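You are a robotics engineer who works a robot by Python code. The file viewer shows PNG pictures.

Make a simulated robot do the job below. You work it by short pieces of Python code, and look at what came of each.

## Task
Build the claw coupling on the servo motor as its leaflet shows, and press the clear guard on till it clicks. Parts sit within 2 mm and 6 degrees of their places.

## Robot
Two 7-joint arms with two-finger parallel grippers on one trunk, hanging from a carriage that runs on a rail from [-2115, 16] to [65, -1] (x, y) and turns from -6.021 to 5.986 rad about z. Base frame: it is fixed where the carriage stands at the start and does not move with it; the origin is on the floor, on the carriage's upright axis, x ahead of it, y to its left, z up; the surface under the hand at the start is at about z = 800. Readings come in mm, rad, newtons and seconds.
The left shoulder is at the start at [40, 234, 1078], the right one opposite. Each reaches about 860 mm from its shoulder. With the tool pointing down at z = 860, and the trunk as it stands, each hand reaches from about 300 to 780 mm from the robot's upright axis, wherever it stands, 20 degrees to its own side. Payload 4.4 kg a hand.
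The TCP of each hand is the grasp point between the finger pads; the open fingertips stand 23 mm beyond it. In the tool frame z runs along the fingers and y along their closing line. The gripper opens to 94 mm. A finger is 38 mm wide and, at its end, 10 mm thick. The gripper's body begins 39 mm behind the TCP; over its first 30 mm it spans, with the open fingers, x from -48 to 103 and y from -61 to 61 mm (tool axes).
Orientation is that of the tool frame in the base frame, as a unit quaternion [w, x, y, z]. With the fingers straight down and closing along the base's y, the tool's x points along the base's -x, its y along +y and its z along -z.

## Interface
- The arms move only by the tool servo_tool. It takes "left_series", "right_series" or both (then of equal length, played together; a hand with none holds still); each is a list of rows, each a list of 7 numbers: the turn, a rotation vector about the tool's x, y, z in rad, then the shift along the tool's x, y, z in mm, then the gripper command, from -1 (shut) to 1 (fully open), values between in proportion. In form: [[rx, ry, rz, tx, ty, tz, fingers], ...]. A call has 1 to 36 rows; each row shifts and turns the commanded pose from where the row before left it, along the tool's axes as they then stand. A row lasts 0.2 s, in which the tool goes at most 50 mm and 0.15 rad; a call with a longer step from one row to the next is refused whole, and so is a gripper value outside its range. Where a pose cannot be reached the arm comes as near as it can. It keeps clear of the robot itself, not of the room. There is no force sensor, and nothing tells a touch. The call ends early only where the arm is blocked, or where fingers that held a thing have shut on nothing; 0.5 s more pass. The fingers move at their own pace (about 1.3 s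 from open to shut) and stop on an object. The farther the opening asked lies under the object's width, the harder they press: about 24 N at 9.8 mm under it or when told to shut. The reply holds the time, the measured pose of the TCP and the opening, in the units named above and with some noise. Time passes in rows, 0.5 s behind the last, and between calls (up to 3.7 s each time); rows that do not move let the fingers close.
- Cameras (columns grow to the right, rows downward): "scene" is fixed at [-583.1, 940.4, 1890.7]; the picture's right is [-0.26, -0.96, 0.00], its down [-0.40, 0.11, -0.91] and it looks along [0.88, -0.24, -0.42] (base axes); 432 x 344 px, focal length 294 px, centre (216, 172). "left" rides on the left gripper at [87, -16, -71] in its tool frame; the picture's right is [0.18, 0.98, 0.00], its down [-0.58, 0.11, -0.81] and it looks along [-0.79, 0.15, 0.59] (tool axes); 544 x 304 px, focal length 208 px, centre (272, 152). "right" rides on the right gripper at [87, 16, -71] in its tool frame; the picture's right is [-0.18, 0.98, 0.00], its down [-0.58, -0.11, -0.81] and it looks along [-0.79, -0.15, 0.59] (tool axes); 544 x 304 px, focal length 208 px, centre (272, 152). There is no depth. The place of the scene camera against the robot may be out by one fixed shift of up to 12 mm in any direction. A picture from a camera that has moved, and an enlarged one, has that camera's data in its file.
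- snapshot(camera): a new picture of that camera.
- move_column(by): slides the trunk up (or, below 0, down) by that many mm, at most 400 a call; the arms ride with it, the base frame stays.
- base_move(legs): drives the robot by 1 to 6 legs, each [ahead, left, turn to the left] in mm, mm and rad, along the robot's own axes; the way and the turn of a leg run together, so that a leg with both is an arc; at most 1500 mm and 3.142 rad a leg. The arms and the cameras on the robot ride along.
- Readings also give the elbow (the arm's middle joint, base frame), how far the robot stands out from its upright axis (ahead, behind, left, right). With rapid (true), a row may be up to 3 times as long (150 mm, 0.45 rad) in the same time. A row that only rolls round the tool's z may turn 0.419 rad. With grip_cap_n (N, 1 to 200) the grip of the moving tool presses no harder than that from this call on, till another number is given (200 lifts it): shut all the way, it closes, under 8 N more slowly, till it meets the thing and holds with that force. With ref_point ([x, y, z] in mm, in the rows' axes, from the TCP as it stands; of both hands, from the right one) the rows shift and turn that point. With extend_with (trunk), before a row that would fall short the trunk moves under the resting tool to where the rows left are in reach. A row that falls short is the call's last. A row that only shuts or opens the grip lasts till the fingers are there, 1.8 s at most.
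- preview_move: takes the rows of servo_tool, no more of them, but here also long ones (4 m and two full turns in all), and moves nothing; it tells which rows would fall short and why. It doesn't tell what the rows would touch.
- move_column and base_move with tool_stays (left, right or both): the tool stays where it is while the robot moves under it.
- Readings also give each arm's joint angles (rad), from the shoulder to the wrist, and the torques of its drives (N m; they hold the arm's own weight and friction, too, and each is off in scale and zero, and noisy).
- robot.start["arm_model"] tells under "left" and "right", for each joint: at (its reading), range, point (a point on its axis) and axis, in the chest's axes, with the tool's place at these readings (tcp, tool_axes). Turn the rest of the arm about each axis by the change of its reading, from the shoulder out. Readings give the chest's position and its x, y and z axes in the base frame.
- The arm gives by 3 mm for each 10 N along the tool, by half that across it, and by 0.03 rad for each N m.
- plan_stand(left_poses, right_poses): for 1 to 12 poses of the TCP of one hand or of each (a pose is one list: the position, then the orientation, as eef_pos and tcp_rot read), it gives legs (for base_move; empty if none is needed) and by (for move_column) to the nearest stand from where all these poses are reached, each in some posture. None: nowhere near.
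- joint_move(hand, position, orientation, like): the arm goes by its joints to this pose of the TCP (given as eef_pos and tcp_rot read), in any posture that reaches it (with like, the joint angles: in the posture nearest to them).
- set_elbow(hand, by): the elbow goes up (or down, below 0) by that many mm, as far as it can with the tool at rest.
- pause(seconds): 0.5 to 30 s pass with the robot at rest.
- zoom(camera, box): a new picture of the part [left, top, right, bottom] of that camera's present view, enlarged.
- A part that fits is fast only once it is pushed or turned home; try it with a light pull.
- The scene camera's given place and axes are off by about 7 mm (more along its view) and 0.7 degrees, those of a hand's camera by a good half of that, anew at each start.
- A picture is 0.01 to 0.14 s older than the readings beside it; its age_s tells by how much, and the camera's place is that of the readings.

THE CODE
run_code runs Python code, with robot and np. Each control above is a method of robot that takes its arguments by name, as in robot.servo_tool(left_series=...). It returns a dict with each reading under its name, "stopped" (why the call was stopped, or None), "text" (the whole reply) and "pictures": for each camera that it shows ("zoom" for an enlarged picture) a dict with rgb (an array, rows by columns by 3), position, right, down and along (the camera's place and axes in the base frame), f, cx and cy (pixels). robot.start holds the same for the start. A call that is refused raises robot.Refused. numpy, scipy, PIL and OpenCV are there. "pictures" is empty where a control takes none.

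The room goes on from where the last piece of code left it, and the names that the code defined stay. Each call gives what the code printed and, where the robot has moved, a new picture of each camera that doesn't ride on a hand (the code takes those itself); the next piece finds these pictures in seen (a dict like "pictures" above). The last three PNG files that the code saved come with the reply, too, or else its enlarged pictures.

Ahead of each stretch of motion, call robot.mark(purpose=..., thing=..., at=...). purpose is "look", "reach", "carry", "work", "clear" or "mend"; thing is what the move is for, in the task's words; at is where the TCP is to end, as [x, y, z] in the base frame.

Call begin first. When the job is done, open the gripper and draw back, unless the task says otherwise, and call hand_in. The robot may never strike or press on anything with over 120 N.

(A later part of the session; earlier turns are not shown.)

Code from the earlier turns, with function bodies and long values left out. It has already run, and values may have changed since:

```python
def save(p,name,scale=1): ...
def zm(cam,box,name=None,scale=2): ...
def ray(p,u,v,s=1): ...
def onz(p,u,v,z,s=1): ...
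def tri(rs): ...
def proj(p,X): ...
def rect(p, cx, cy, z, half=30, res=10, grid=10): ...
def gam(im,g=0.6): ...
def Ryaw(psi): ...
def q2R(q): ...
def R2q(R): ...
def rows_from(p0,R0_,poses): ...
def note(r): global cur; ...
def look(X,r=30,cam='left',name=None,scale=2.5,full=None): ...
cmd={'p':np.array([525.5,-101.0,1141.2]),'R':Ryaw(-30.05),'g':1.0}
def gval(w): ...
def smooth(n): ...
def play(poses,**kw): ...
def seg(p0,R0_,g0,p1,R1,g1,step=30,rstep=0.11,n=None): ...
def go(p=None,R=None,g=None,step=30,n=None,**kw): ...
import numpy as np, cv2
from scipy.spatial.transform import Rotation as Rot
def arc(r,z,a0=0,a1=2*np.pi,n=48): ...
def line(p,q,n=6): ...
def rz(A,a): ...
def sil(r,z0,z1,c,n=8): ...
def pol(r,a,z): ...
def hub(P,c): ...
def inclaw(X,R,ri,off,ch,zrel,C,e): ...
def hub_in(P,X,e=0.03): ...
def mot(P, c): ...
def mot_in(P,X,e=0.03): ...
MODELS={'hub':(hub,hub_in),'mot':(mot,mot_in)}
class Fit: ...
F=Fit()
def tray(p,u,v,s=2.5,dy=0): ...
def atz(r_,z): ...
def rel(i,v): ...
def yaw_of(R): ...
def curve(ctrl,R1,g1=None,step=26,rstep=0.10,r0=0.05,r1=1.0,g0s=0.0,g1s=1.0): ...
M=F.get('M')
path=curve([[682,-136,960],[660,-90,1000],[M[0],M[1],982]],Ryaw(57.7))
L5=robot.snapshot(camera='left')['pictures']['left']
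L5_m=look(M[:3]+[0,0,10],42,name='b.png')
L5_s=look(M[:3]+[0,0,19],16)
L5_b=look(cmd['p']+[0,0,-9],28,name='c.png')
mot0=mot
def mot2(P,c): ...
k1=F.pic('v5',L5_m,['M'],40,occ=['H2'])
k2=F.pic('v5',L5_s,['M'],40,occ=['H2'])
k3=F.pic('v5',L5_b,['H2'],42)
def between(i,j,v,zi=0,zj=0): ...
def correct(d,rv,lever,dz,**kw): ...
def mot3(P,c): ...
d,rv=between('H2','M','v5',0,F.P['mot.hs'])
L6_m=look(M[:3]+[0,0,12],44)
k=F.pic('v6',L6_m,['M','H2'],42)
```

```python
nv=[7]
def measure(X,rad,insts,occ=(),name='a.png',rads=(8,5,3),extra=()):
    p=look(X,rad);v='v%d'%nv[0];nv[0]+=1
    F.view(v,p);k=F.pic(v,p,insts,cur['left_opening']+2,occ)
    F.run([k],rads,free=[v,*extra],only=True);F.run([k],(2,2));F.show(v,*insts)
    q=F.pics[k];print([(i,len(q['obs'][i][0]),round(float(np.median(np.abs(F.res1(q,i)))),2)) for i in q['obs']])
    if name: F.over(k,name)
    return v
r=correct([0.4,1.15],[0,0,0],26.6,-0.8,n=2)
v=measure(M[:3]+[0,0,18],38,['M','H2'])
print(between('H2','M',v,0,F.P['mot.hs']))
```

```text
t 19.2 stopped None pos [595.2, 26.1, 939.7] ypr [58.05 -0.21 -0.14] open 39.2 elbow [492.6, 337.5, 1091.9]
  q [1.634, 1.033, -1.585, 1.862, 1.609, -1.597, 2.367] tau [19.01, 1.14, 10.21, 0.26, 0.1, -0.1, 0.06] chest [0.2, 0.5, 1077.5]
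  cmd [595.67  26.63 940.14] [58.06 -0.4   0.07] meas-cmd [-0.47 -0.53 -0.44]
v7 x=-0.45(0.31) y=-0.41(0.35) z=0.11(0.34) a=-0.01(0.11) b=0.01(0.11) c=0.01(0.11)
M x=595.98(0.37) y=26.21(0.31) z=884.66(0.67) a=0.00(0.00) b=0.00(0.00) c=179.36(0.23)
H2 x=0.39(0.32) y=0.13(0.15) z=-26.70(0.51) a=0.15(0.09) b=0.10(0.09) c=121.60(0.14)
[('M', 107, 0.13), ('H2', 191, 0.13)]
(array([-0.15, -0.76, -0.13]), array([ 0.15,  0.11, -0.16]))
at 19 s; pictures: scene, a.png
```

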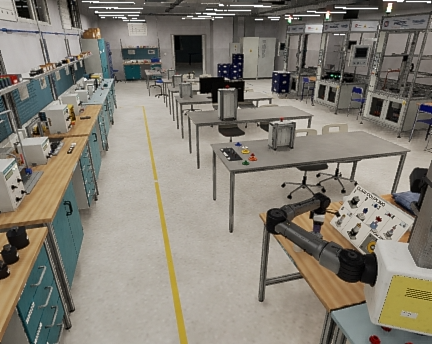

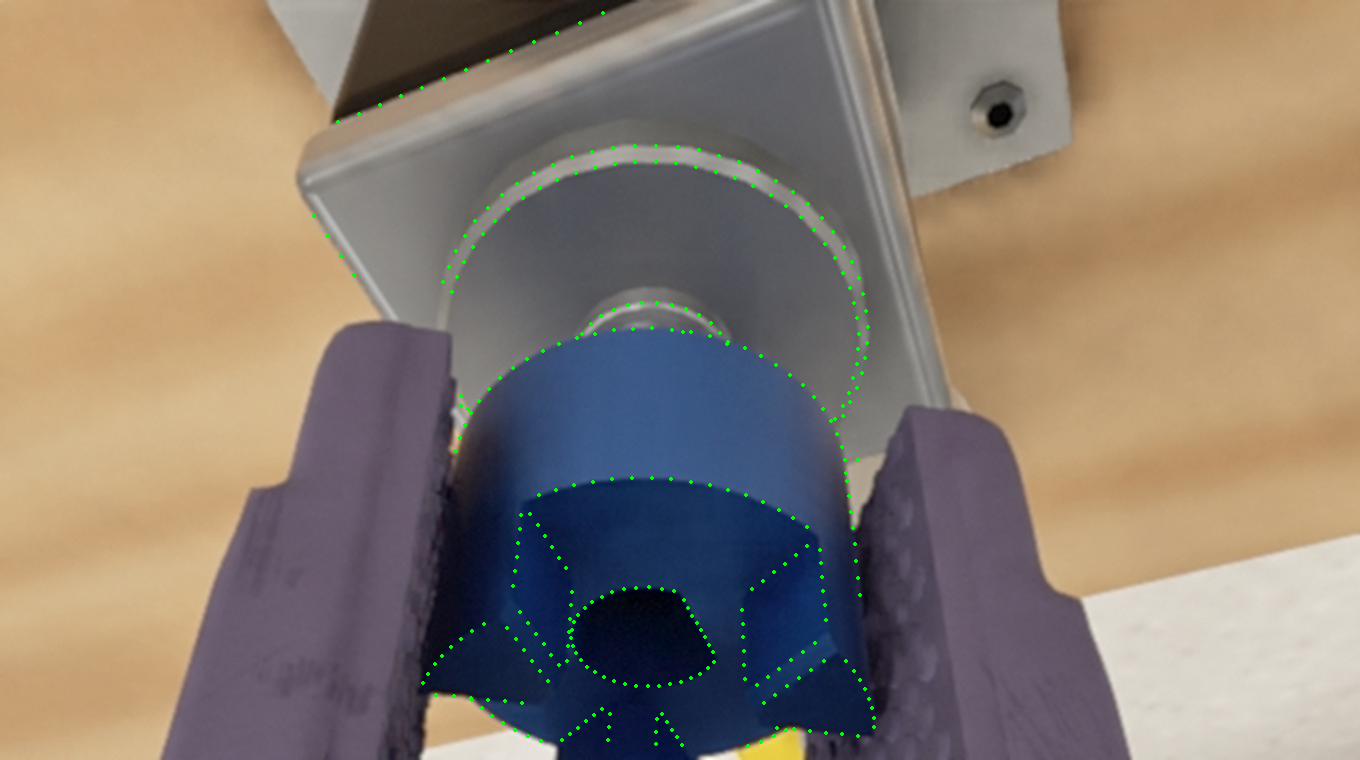

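```python
r=play([(cmd['p']+[-0.1,-0.35,-dz],cmd['R'],-1.0) for dz in (0.6,1.4,2.4,3.8,5.5,7.5,9)])
v=measure(M[:3]+[0,0,15],38,['M','H2'])
print(between('H2','M',v,0,F.P['mot.hs']))
```

```text
t 20.9 stopped None pos [594.6, 25.4, 929.9] ypr [58.05 -0.21 -0.14] open 39.2 elbow [493.7, 338.9, 1088.1]
  q [1.616, 1.031, -1.588, 1.864, 1.595, -1.581, 2.37] tau [18.74, -0.08, 9.54, 0.35, 0.09, 0.05, 0.13] chest [0.3, 0.5, 1077.5]
  cmd [595.57  26.28 931.14] [58.06 -0.4   0.07] meas-cmd [-0.97 -0.88 -1.24]
v8 x=0.22(0.29) y=-0.55(0.32) z=0.56(0.32) a=-0.03(0.11) b=-0.01(0.11) c=0.01(0.11)
M x=595.90(0.35) y=26.28(0.30) z=884.53(0.65) a=0.00(0.00) b=0.00(0.00) c=179.36(0.22)
H2 x=0.31(0.31) y=0.13(0.15) z=-26.71(0.51) a=0.16(0.09) b=0.12(0.09) c=121.62(0.14)
[('M', 87, 0.13), ('H2', 212, 0.17)]
(array([0.33, 0.13, 8.9 ]), array([ 0.08,  0.06, -0.25]))
at 21 s; pictures: scene, a.png
```

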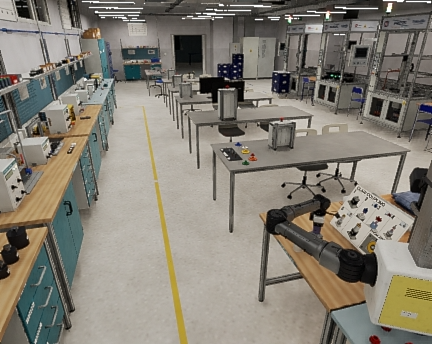

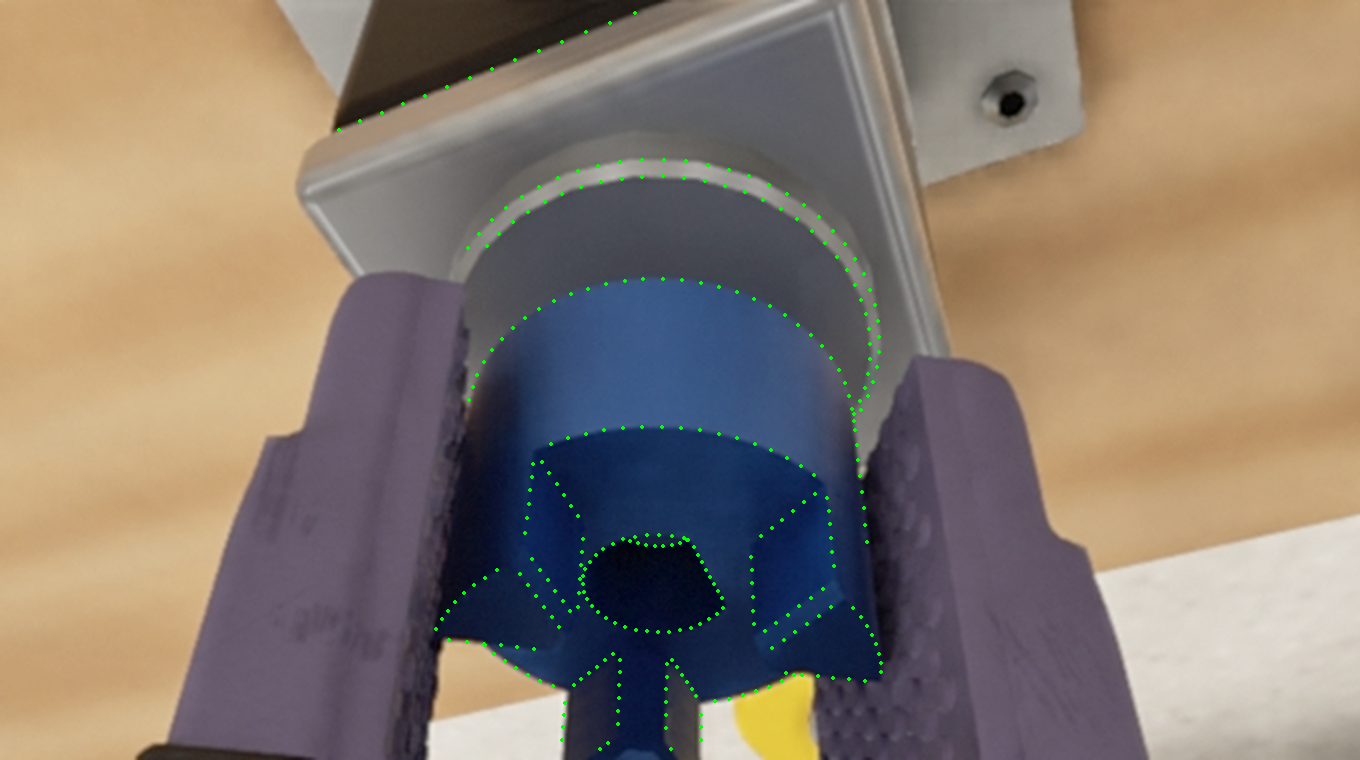

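```python
robot.mark(purpose='work',thing='blue hub',at=[595.6,26.3,921.0])
r=go(cmd['p']+[0.15,0,-13.5],n=7)
F.add('H3','hub',F.get('H2'),[.5,.2,1,1,1,1],held=True)
v=measure(M[:3]+[0,0,15],38,['M','H3'],rads=(12,8,5,3))
print(between('H3','M',v,0,F.P['mot.hc']))
```

```text
t 22.7 stopped None pos [594.9, 24.8, 922.5] ypr [58.05 -0.06 -0.1 ] open 39.3 elbow [496.8, 338.0, 1085.7]
  q [1.637, 1.03, -1.634, 1.862, 1.6, -1.553, 2.368] tau [14.65, 0.09, 6.62, -0.3, -0.51, 0.55, 0.12] chest [0.6, 0.1, 1076.5]
  cmd [595.72  26.28 917.64] [58.06 -0.4   0.07] meas-cmd [-0.82 -1.48  4.86]
v9 x=0.28(0.26) y=-0.21(0.29) z=-0.72(0.29) a=-0.01(0.11) b=0.01(0.11) c=0.02(0.11)
M x=595.85(0.31) y=26.29(0.28) z=884.64(0.60) a=0.00(0.00) b=0.00(0.00) c=179.36(0.22)
H3 x=0.18(0.27) y=0.14(0.13) z=-26.66(0.46) a=0.23(0.15) b=0.21(0.14) c=121.73(0.18)
[('M', 100, 0.19), ('H3', 241, 0.15)]
(array([-0.04,  0.03, -0.86]), array([ 0.19, -0.2 , -0.39]))
at 23 s; pictures: scene, a.png
```

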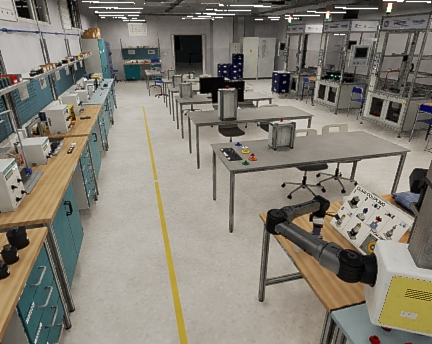

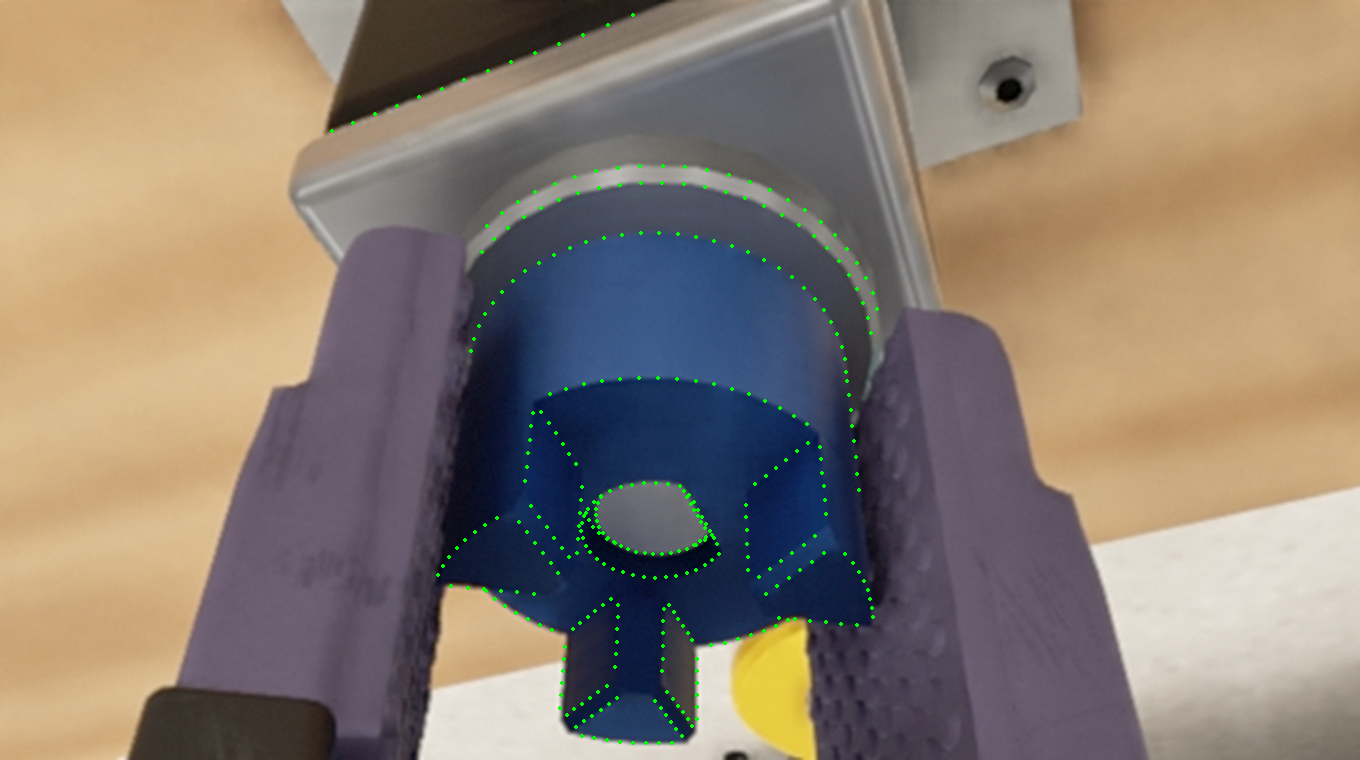

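```python
a_,A_=F.pose('H3',v);print(a_,Rot.from_matrix(A_).as_euler('zyx',degrees=True))
F.add('HS','hub',[*a_,0,0,179.6],[.5,.5,.5,0.3,0.3,2])
robot.mark(purpose='clear',thing='blue hub',at=[595.6,26.3,965.0])
p1=cmd['p']+[0,0,3.5]
r=play([(p1,cmd['R'],-1.0),(p1,cmd['R'],gval(58))])
robot.mark(purpose='reach',thing='red spider',at=[553.0,-83.0,826.0])
path=curve([[595.7,26.3,1010],[590,10,1010],[553,-83,1020],[553,-83,940],[553,-83,872]],Ryaw(70),step=22,r0=0.25)
for p_ in path: print(p_[0],round(yaw_of(p_[1]),1))
r=play(path)
L7=robot.snapshot(camera='left')['pictures']['left']; save(L7,'a.png',2)
L7_s=look([553,-83,808],26,name='b.png')
```

```text
[595.89  26.26 895.41] [179.74   0.2   -0.19]
t 23.6 stopped None pos [596.2, 26.1, 921.4] ypr [58.   -0.35  0.32] open 58.1 elbow [496.1, 336.1, 1087.7]
  q [1.637, 1.026, -1.635, 1.861, 1.595, -1.559, 2.37] tau [18.88, 0.31, 9.17, 0.73, -0.09, -0.08, 0.1] chest [0.6, -0.0, 1076.3]
  cmd [595.72  26.28 921.14] [58.06 -0.4   0.07] meas-cmd [ 0.48 -0.18  0.26]
[595.66  26.12 933.58] 58.1
[595.29  25.14 949.97] 58.1
[593.95  21.57 969.25] 58.1
[589.95  11.12 988.19] 58.3
[582.19  -8.87 998.16] 59.8
[573.16 -31.95 995.65] 61.3
[565.06 -52.51 983.26] 62.8
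[559.14 -67.51 964.14] 64.3
[555.61 -76.43 942.16] 65.8
[553.87 -80.8  920.46] 67.1
[553.19 -82.51 900.86] 68.3
[553.02 -82.96 884.44] 69.3
[553. -83. 872.] 70.0
t 26.6 stopped None pos [552.4, -83.8, 872.4] ypr [69.89  0.13  0.19] open 58.1 elbow [524.0, 239.6, 1070.8]
  q [1.55, 0.761, -1.667, 1.812, 1.531, -1.47, 2.8] tau [20.66, 1.74, 9.15, 0.89, -0.1, 0.12, 0.09] chest [1.0, 0.2, 1078.5]
  cmd [553. -83. 872.] [70.  0. -0.] meas-cmd [-0.6 -0.8  0.4]
at 27 s; pictures: scene, a.png, b.png
```

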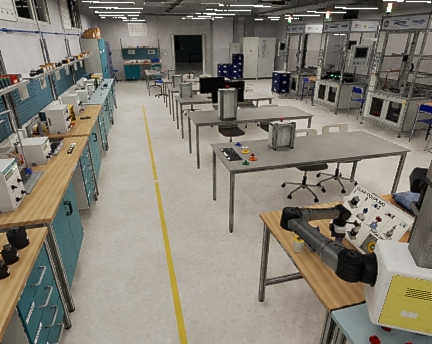

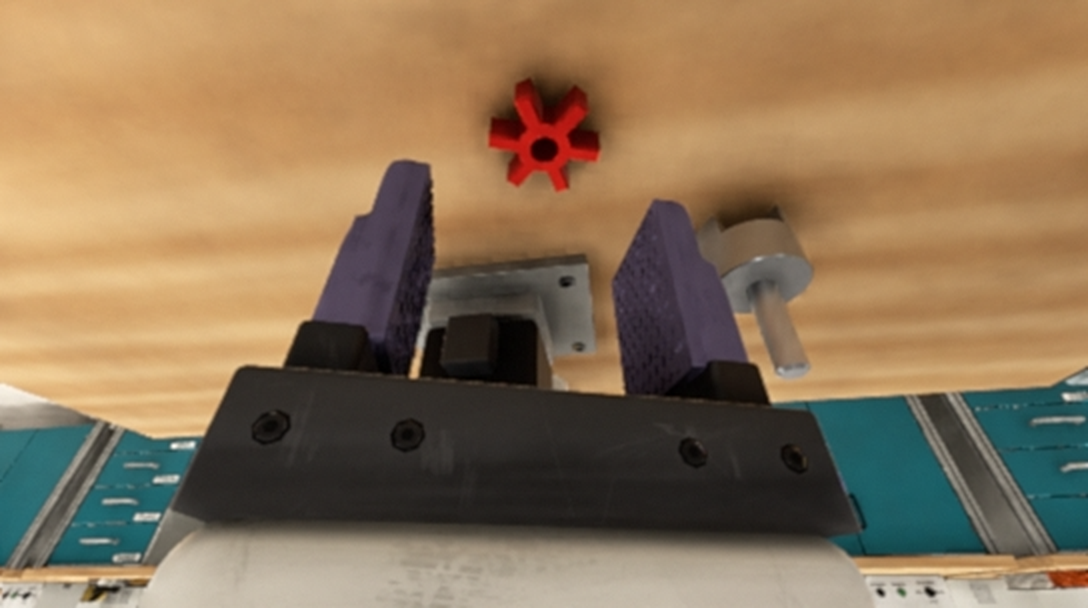

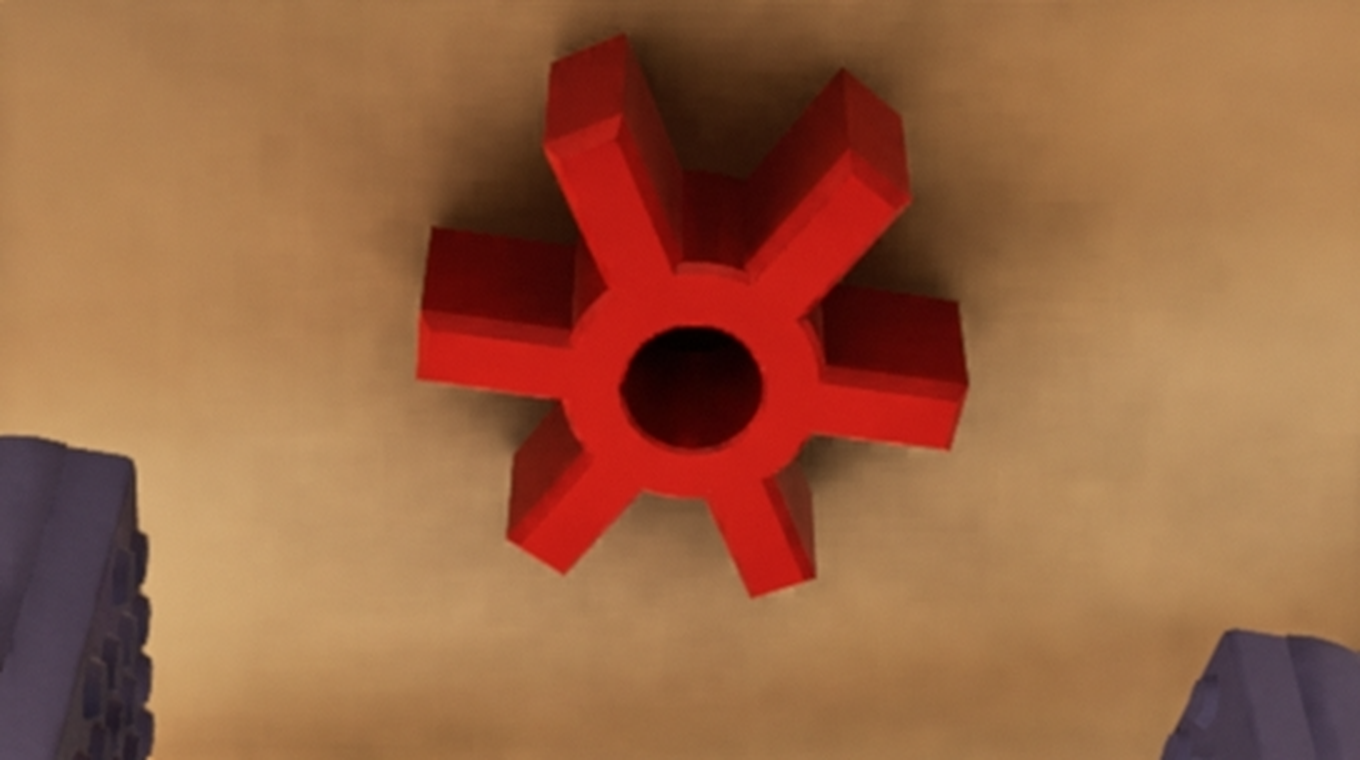

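```python
def spi(P,c):
    R,w,T,rc,rb,c1,c2=[P['spi.'+k] for k in 'R w T rc rb c1 c2'.split()]
    K=[]
    for (z,e) in ((c2,0),(T-c2,0),(T,c1)):
        x0=np.sqrt((rc-e)**2-(w-e)**2);a=np.arcsin((w-e)/(rc-e))
        K+=[line([x0,s*(w-e),z],[R-e,s*(w-e),z],7) for s in(1,-1)]+[line([R-e,-w+e,z],[R-e,w-e,z],4),arc(rc-e,z,a+.05,np.pi/3-a-.05,3)]
    K+=[line([R,s*w,c2],[R,s*w,T-c2],4) for s in(1,-1)]
    K=np.vstack(K)
    return np.vstack([arc(rb,T,n=30)]+[rz(K,k*np.pi/3) for k in range(6)])
def spi_in(P,X,e=0.03):
    R,w,T,rc,rb,c1,c2=[P['spi.'+k] for k in 'R w T rc rb c1 c2'.split()]
    r=np.hypot(X[...,0],X[...,1]);a=np.abs((np.arctan2(X[...,1],X[...,0])+np.pi/6)%(np.pi/3)-np.pi/6);z=X[...,2];k=e+np.maximum(0,z-(T-c2))*c1/c2
    return (z>c2)&(z<T-e)&(r>rb+e)&((r<rc-k)|((r*np.sin(a)<w-k)&(r*np.cos(a)<R-k)))
def stl(P,c):
    # z=0: claw tips, a claw along +x
    R,C,H,rs,L_,ch,off,ri,cc=[P['stl.'+k] for k in 'R C H rs L ch off ri cc'.split()]
    ha=lambda r,o:np.pi/6-np.arcsin(o/r)
    L=[arc(R,C+H,n=72),sil(R,C,C+H,c),sil(rs,C+H,C+H+L_-ch,c,14),arc(rs,C+H,n=20),arc(rs,C+H+L_-ch,n=24),arc(rs-ch,C+H+L_,n=24)]
    K=[arc(R,C,ha(R,off)+.04,2*np.pi/3-ha(R,off)-.04,16),arc(R,0,-ha(R,off+cc)+.04,ha(R,off+cc)-.04,8)]
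    for s in(1,-1):
        K+=[line(pol(R,s*ha(R,off),cc),pol(R,s*ha(R,off),C),10),line(pol(ri,s*ha(ri,off),cc),pol(R,s*ha(R,off),cc),5)]
    K=np.vstack(K)
    return np.vstack(L+[rz(K,k*2*np.pi/3) for k in range(3)])
def stl_in(P,X,e=0.03):
    R,C,H,rs,L_,ch,off,ri,cc=[P['stl.'+k] for k in 'R C H rs L ch off ri cc'.split()]
    r=np.hypot(X[...,0],X[...,1]);z=X[...,2]
    return ((r<R-e)&(z>C+e)&(z<C+H-e))|((z>C+1)&(z<C+H+L_-e)&(r<rs-e-np.maximum(0,z-(C+H+L_-ch))))|inclaw(X,R,ri,off,cc,C-z,C,e)
MODELS['spi']=(spi,spi_in);MODELS['stl']=(stl,stl_in)
for k,v_,sg in [('R',20,.5),('w',2.8,.3),('T',12,1),('rc',9.8,.5),('rb',5.2,.5),('c1',.5,.3),('c2',1,.3)]: F.par('spi.'+k,v_,sg)
for k,v_,sg in [('R',19.95,.1),('C',12,.5),('H',19,3),('rs',6,.3),('L',40,5),('ch',1.2,.3),('off',3.02,.1),('ri',10.4,.05),('cc',1.1,.05)]: F.par('stl.'+k,v_,sg)
F.view('w1',L7_s)
x=onz(F.fix('w1',L7_s),691,388,812,2.5);print(x)
F.add('S0','spi',[x[0],x[1],799.6,0,0,160],[3,3,.5,0,0,5])
k=F.pic('w1',L7_s,['S0'],60)
F.run([k],(10,6,4),free=['S0'],only=True);F.run([k],(4,3,2,2),free=['S0','spi'],only=True);F.show('S0','spi');F.over(k,'a.png')
L7_t=look([470,-12,835],42,name='b.png')
print(onz(F.fix('w1',L7),765,285,831,2))
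```

```text
[549.12 -87.09 812.  ]
S0 x=548.99(0.05) y=-86.89(0.30) z=799.48(0.49) a=0.00(0.00) b=0.00(0.00) c=161.85(0.05)
spi R=19.17(0.07) w=2.72(0.02) T=12.77(0.12) rc=9.51(0.06) rb=5.04(0.04) c1=0.71(0.03) c2=1.19(0.06)
[467.54 -22.52 831.  ]
at 27 s; pictures: a.png, b.png
```

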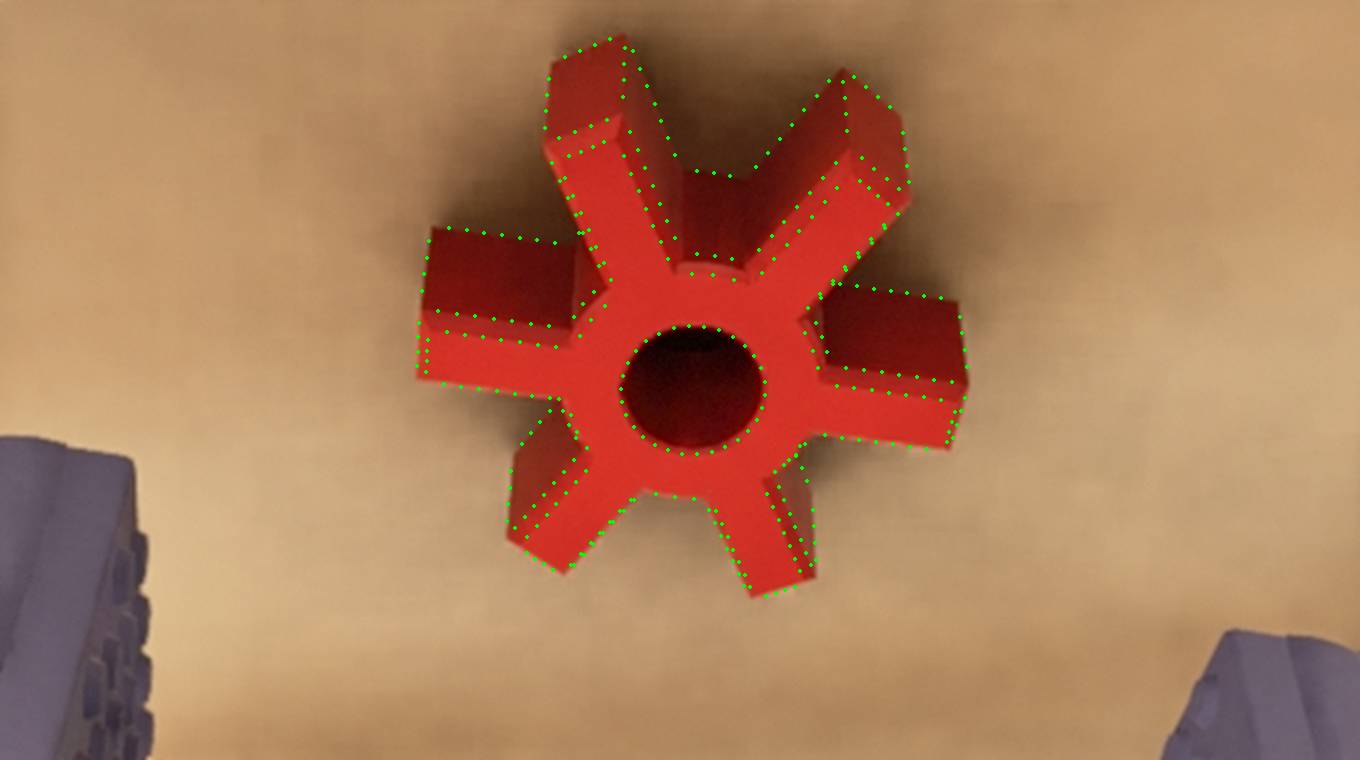

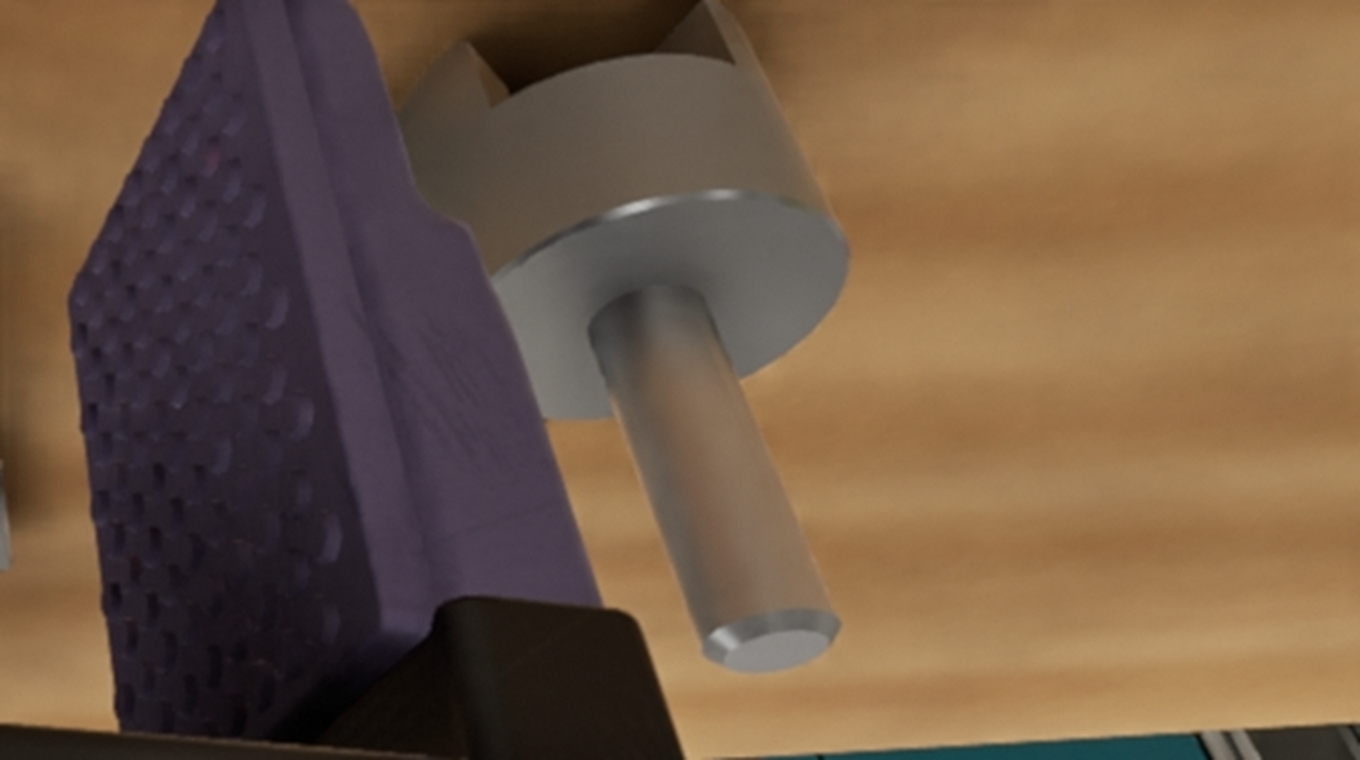

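```python
def spi(P,c):
    R,w,T,rc,rb,c1,c2,c3=[P['spi.'+k] for k in 'R w T rc rb c1 c2 c3'.split()]
    K=[]
    for (z,e,zc,ec) in ((c2,0,c3,0),(T-c2,0,T-c3,0),(T,c1,T,c3)):
        x0=np.sqrt((rc)**2-(w-e)**2);a=np.arcsin(w/(rc-ec))
        K+=[line([x0,s*(w-e),z],[R-e,s*(w-e),z],7) for s in(1,-1)]+[line([R-e,-w+e,z],[R-e,w-e,z],4),arc(rc-ec,zc,a+.05,np.pi/3-a-.05,3)]
    K+=[line([R,s*w,c2],[R,s*w,T-c2],4) for s in(1,-1)]
    K=np.vstack(K)
    return np.vstack([arc(rb,T-P['spi.zb'],n=30)]+[rz(K,k*np.pi/3) for k in range(6)])
MODELS['spi']=(spi,spi_in);F.par('spi.c3',.5,.3);F.par('spi.zb',.3,.3)
ks=len(F.pics)-1
F.run([ks],(3,2,2),free=['S0','spi'],only=True);F.show('S0','spi')
S=F.get('S0')
r=play(curve([[S[0],S[1],858],[S[0]+0.4,S[1]+0.4,828.5]],Ryaw(S[5]-90),step=12))
vs=measure(S[:3]+[0,0,7],26,['S0'],rads=(14,8,5,3));F.show('spi','he')
print(rel('S0',vs))
L8_t=look([467,-22,830],42,name='b.png')
```

```text
S0 x=548.99(0.05) y=-86.85(0.30) z=799.47(0.49) a=0.00(0.00) b=0.00(0.00) c=161.85(0.05)
spi R=19.18(0.07) w=2.73(0.02) T=12.69(0.12) rc=9.32(0.05) rb=4.84(0.07) c1=0.73(0.03) c2=1.15(0.06) c3=0.53(0.05) zb=0.36(0.13)
t 27.9 stopped None pos [550.5, -88.8, 828.8] ypr [71.61  0.2   0.28] open 58.1 elbow [522.7, 232.8, 1046.5]
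  q [1.478, 0.738, -1.688, 1.784, 1.466, -1.415, 2.833] tau [21.19, 1.18, 9.91, 0.81, -0.13, 0.06, -0.04] chest [0.9, 0.2, 1078.5]
  cmd [549.39 -86.45 828.5 ] [71.85  0.   -0.  ] meas-cmd [ 1.11 -2.35  0.3 ]
v10 x=-0.29(0.49) y=-0.28(0.50) z=-0.86(0.43) a=0.09(0.09) b=-0.06(0.09) c=0.05(0.09)
S0 x=549.35(0.52) y=-86.13(0.76) z=799.64(0.48) a=0.00(0.00) b=0.00(0.00) c=161.78(0.15)
[('S0', 303, 0.17)]
spi R=19.29(0.13) w=2.74(0.02) T=12.61(0.11) rc=9.35(0.07) rb=4.87(0.06) c1=0.76(0.02) c2=1.07(0.04) c3=0.52(0.04) zb=0.27(0.09)
he x=0.18(0.25) y=2.66(0.18) z=2.93(0.44) a=-0.02(0.05) b=-0.28(0.06) c=0.10(0.11)
[  1.02   1.58 -27.81  -0.15   0.33  90.31]
at 28 s; pictures: scene, a.png, b.png
```

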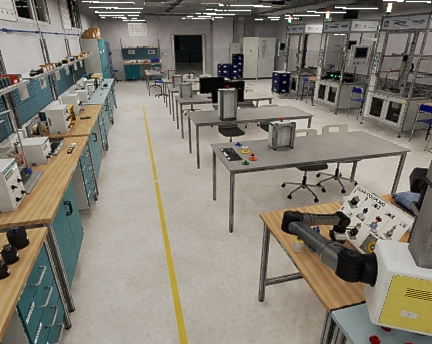

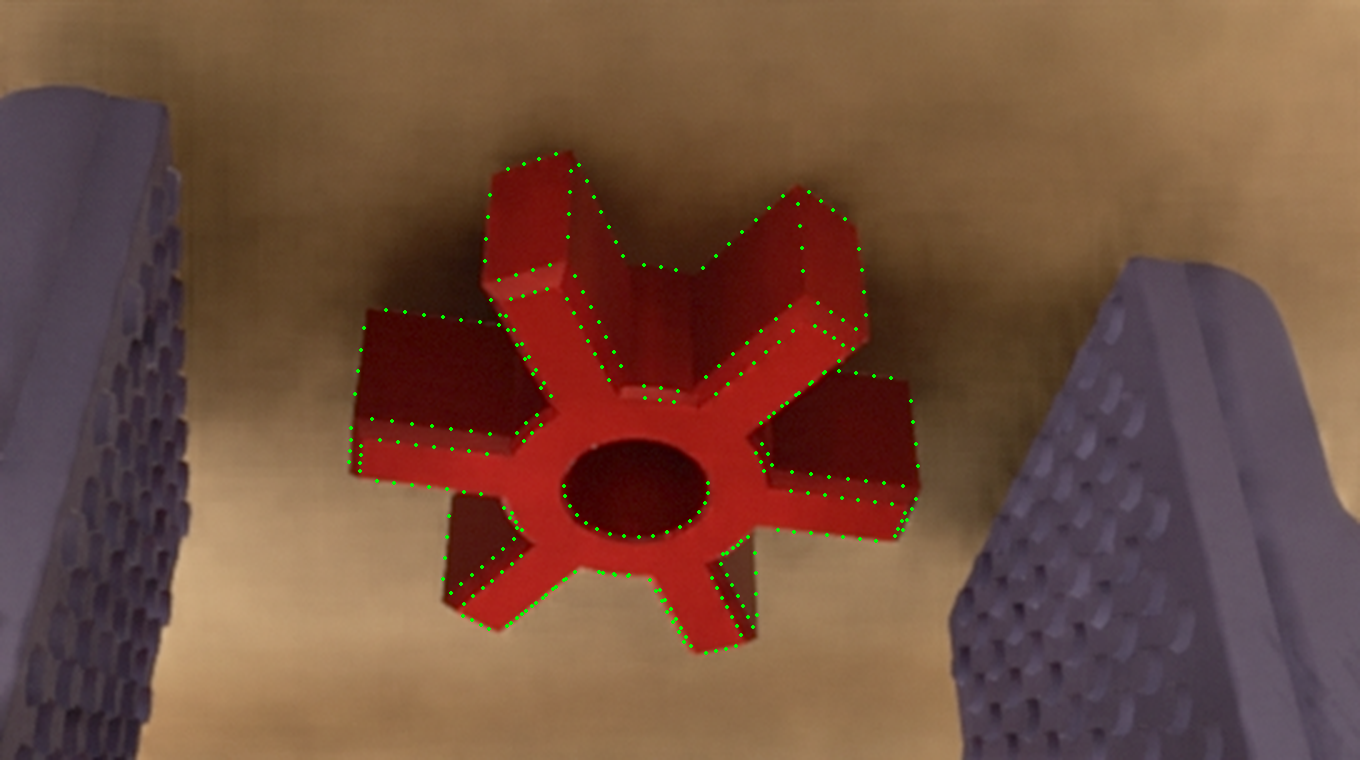

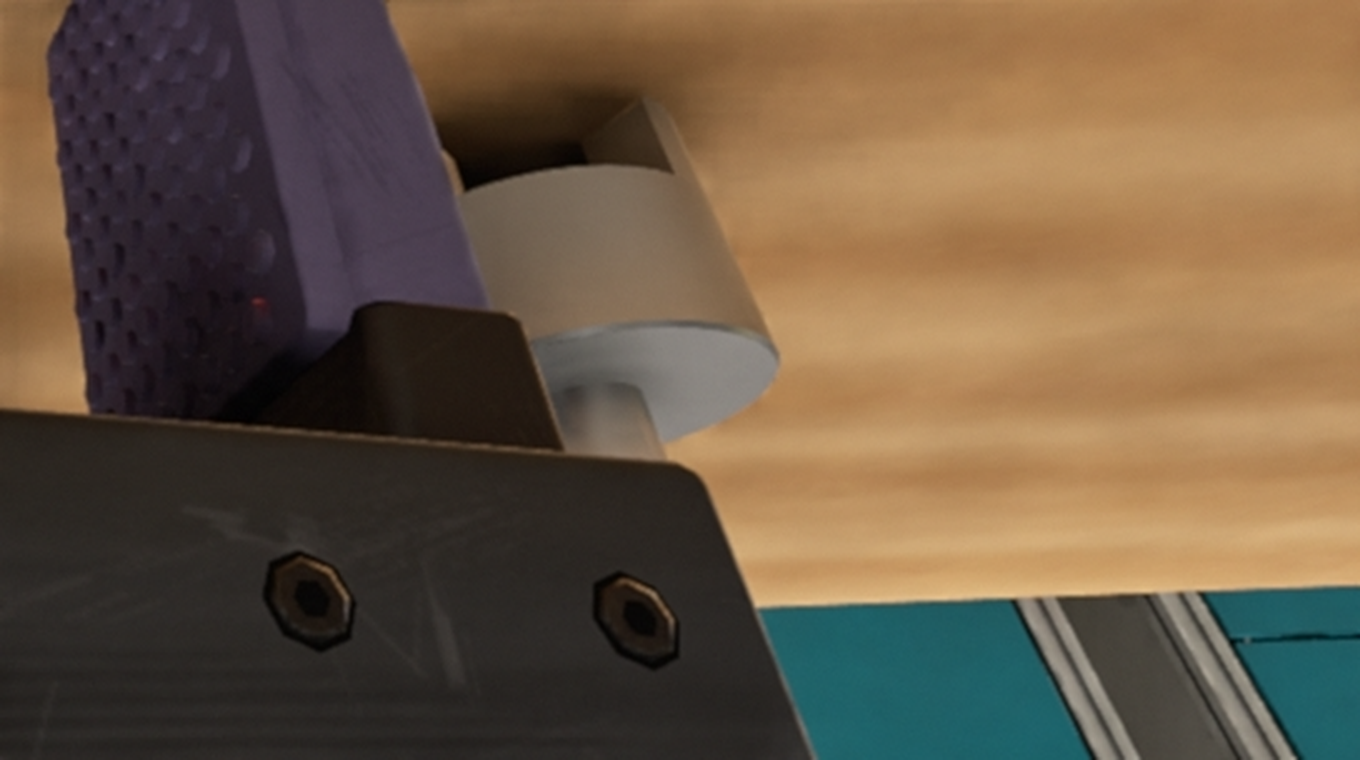

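```python
e=rel('S0',vs);e[1]=0
r=play([(cmd['p'],cmd['R'],-1.0)])
def inhand(name,model,e,rad,zc,png='a.png',v=None,sig=(2,.5,2,3,3,3)):
    p=look(np.array(cur['left_eef_pos'])+[0,0,zc],rad)
    if v is None:
        v='v%d'%nv[0];nv[0]+=1;F.view(v,p)
    F.add(name,model,e,sig,held=True);k=F.pic(v,p,[name],cur['left_opening']+2)
    F.run([k],(12,8,5,3,2),free=[name],only=True);F.show(name)
    q=F.pics[k];print(len(q['obs'][name][0]),np.median(np.abs(F.res1(q,name))))
    if png: F.over(k,png)
    return v
inhand('S1','spi',e,26,-21)
```

```text
t 28.8 stopped None pos [551.5, -87.8, 828.9] ypr [71.61  0.2   0.28] open 38.0 elbow [523.0, 232.7, 1044.3]
  q [1.477, 0.738, -1.688, 1.782, 1.466, -1.414, 2.831] tau [21.6, 0.91, 9.59, 1.37, -0.01, -0.02, 0.07] chest [1.0, 0.2, 1078.5]
  cmd [549.39 -86.45 828.5 ] [71.85  0.   -0.  ] meas-cmd [ 2.11 -1.35  0.4 ]
S1 x=0.73(0.15) y=-0.11(0.04) z=-27.64(0.13) a=-0.11(0.16) b=0.60(0.13) c=89.93(0.09)
283 0.17743308938249472
at 29 s; pictures: scene, a.png
```

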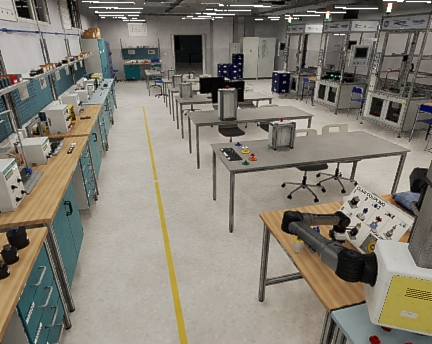

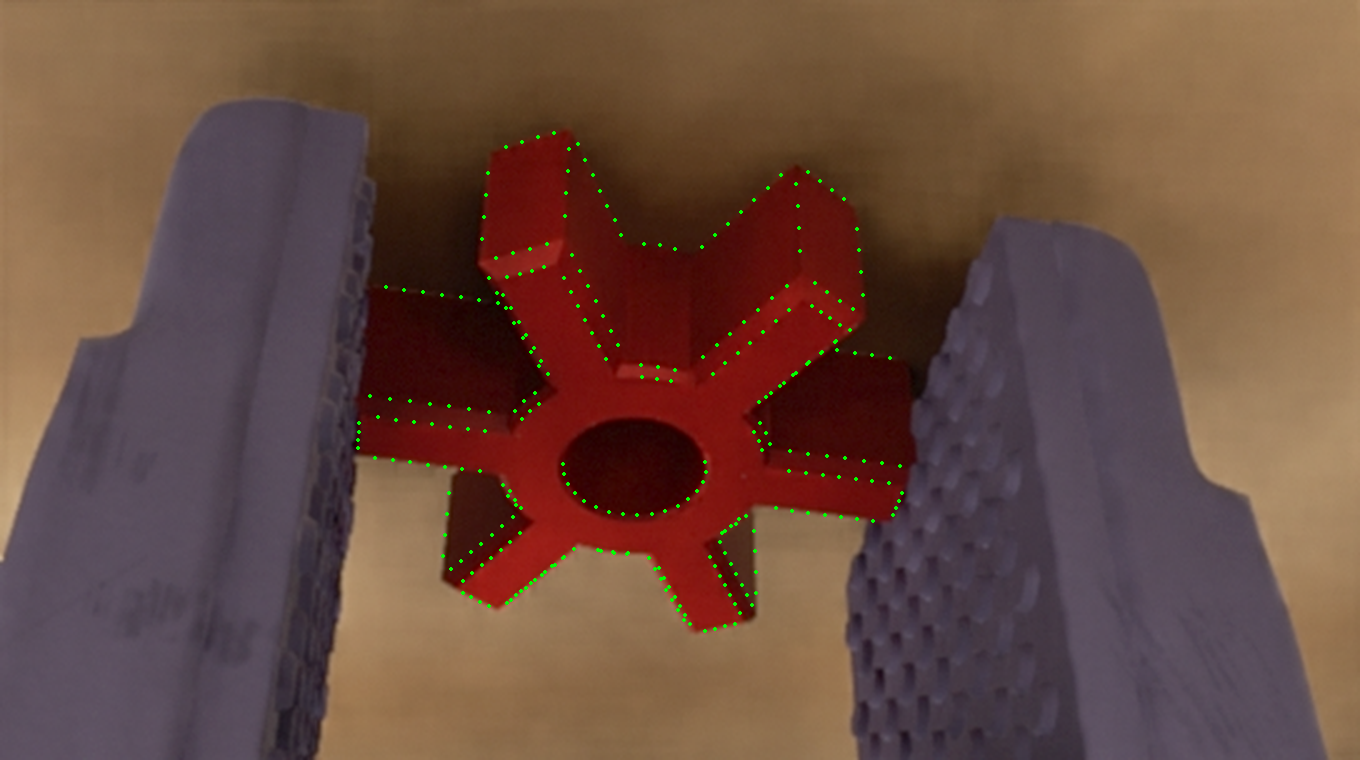

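```python
M=F.get('M')
robot.mark(purpose='carry',thing='red spider',at=[595.6,25.8,950.0])
path=curve([[549.4,-86.4,950],[549.4,-86.4,1010],[580,-10,1010],[M[0]-0.2,M[1]-0.5,985]],Ryaw(59.7),step=22,r0=0.1)
r=play(path)
v=inhand('S2','spi',F.get('S1'),26,-21)
p=look(M[:3]+[0,0,22],36);k=F.pic(v,p,['M','HS'],40,['S2'])
F.run([k],(8,5,3),free=[v],only=True);F.run([k],(3,2,2));F.show(v,'M','HS','S2','spi');F.over(k,'b.png')
print(between('S2','HS',v,0,F.P['hub.H']+F.P['hub.C']))
```

```text
t 31.6 stopped None pos [594.0, 25.7, 985.6] ypr [59.59 -0.16 -0.04] open 38.0 elbow [497.0, 333.4, 1111.6]
  q [1.71, 1.019, -1.555, 1.847, 1.677, -1.677, 2.398] tau [18.53, -0.96, 9.67, 0.43, -0.04, -0.1, 0.18] chest [1.0, 0.4, 1078.9]
  cmd [595.67  25.8  985.  ] [59.7  0.  -0. ] meas-cmd [-1.67 -0.1   0.6 ]
S2 x=1.13(0.13) y=-0.05(0.04) z=-27.99(0.12) a=-0.12(0.16) b=0.43(0.13) c=89.90(0.08)
265 0.1770874110260561
v12 x=-0.56(0.25) y=-0.13(0.28) z=0.70(0.26) a=0.03(0.09) b=0.04(0.09) c=0.01(0.10)
M x=595.90(0.26) y=26.34(0.24) z=884.53(0.47) a=0.00(0.00) b=0.00(0.00) c=179.36(0.22)
HS x=596.03(0.26) y=26.19(0.25) z=895.47(0.37) a=-0.08(0.14) b=0.01(0.13) c=179.49(0.18)
S2 x=1.05(0.53) y=-0.05(0.13) z=-27.93(0.50) a=-0.15(0.16) b=0.45(0.14) c=89.90(0.14)
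spi R=19.30(0.11) w=2.73(0.02) T=12.56(0.08) rc=9.34(0.06) rb=4.86(0.05) c1=0.76(0.01) c2=1.07(0.03) c3=0.52(0.03) zb=0.25(0.07)
(array([  1.16,   0.67, -31.52]), array([ 0.44,  0.22, 30.06]))
at 32 s; pictures: scene, a.png, b.png
```

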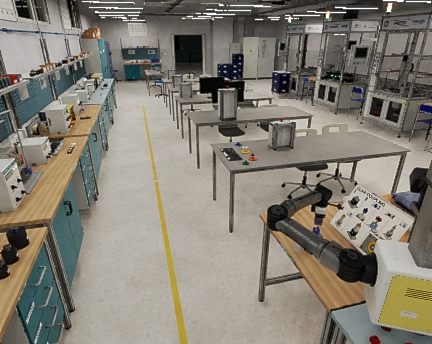

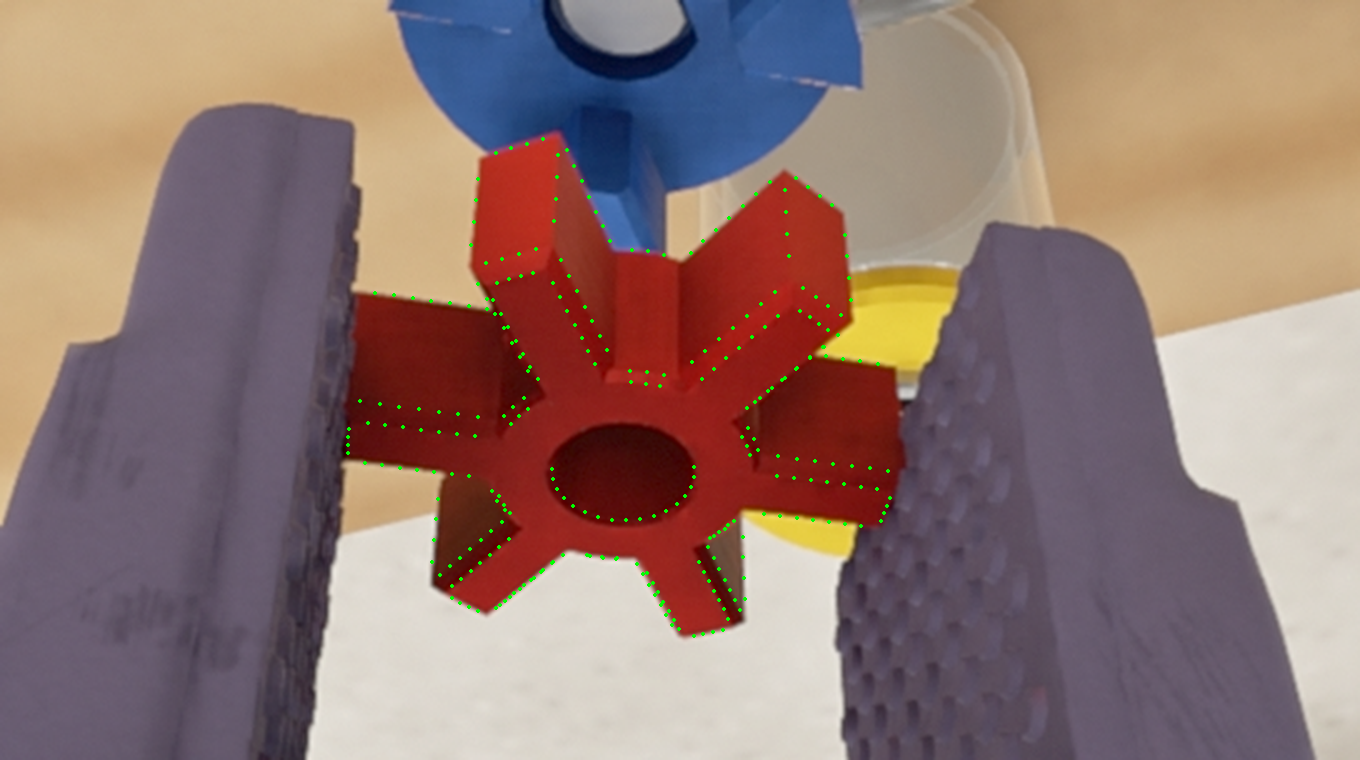

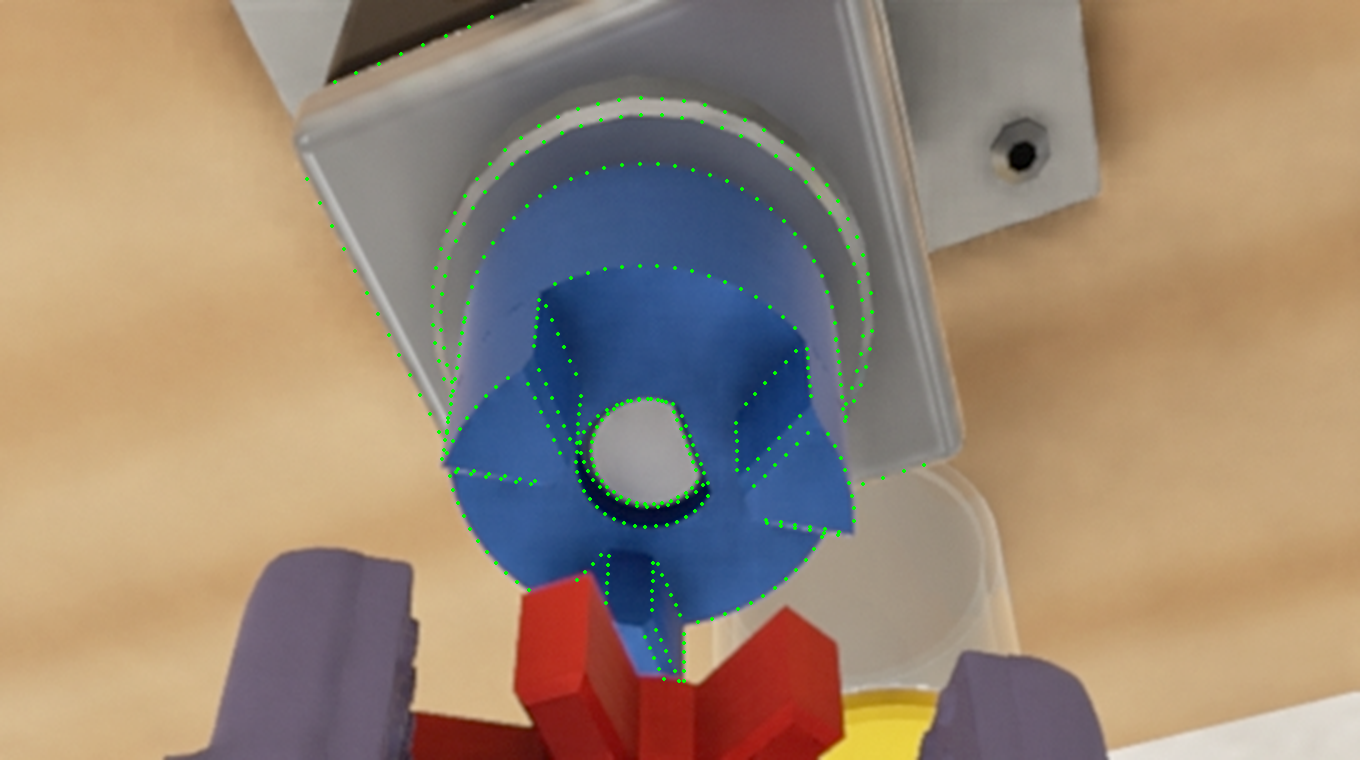

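```python
r=correct([0.7,0.6],[0.35,0.15,0.05],28,-29.0,step=8)
v=measure(M[:3]+[0,0,32],36,['M','HS','S2'])
print(between('S2','HS',v,0,F.P['hub.H']+F.P['hub.C']))
```

```text
t 32.8 stopped None pos [594.7, 26.0, 956.3] ypr [59.75  0.11  0.2 ] open 38.0 elbow [495.3, 336.9, 1096.6]
  q [1.658, 1.025, -1.573, 1.852, 1.635, -1.635, 2.395] tau [18.89, -0.1, 9.67, 0.83, -0.05, -0.01, 0.16] chest [1.0, 0.2, 1078.9]
  cmd [596.45  26.23 956.  ] [59.75  0.15  0.35] meas-cmd [-1.75 -0.23  0.3 ]
v13 x=0.55(0.22) y=-0.41(0.25) z=0.38(0.24) a=0.06(0.09) b=-0.00(0.08) c=-0.04(0.10)
M x=595.83(0.25) y=26.36(0.24) z=884.57(0.45) a=0.00(0.00) b=0.00(0.00) c=179.36(0.22)
HS x=595.97(0.25) y=26.21(0.24) z=895.42(0.36) a=-0.22(0.12) b=0.08(0.11) c=179.57(0.16)
S2 x=1.02(0.52) y=-0.07(0.13) z=-27.87(0.50) a=-0.19(0.13) b=0.46(0.11) c=89.90(0.13)
[('M', 128, 0.15), ('HS', 158, 0.19), ('S2', 288, 0.2)]
(array([-0.83, -0.92, -1.9 ]), array([-0.05, -0.06, 30.01]))
at 33 s; pictures: scene, a.png
```

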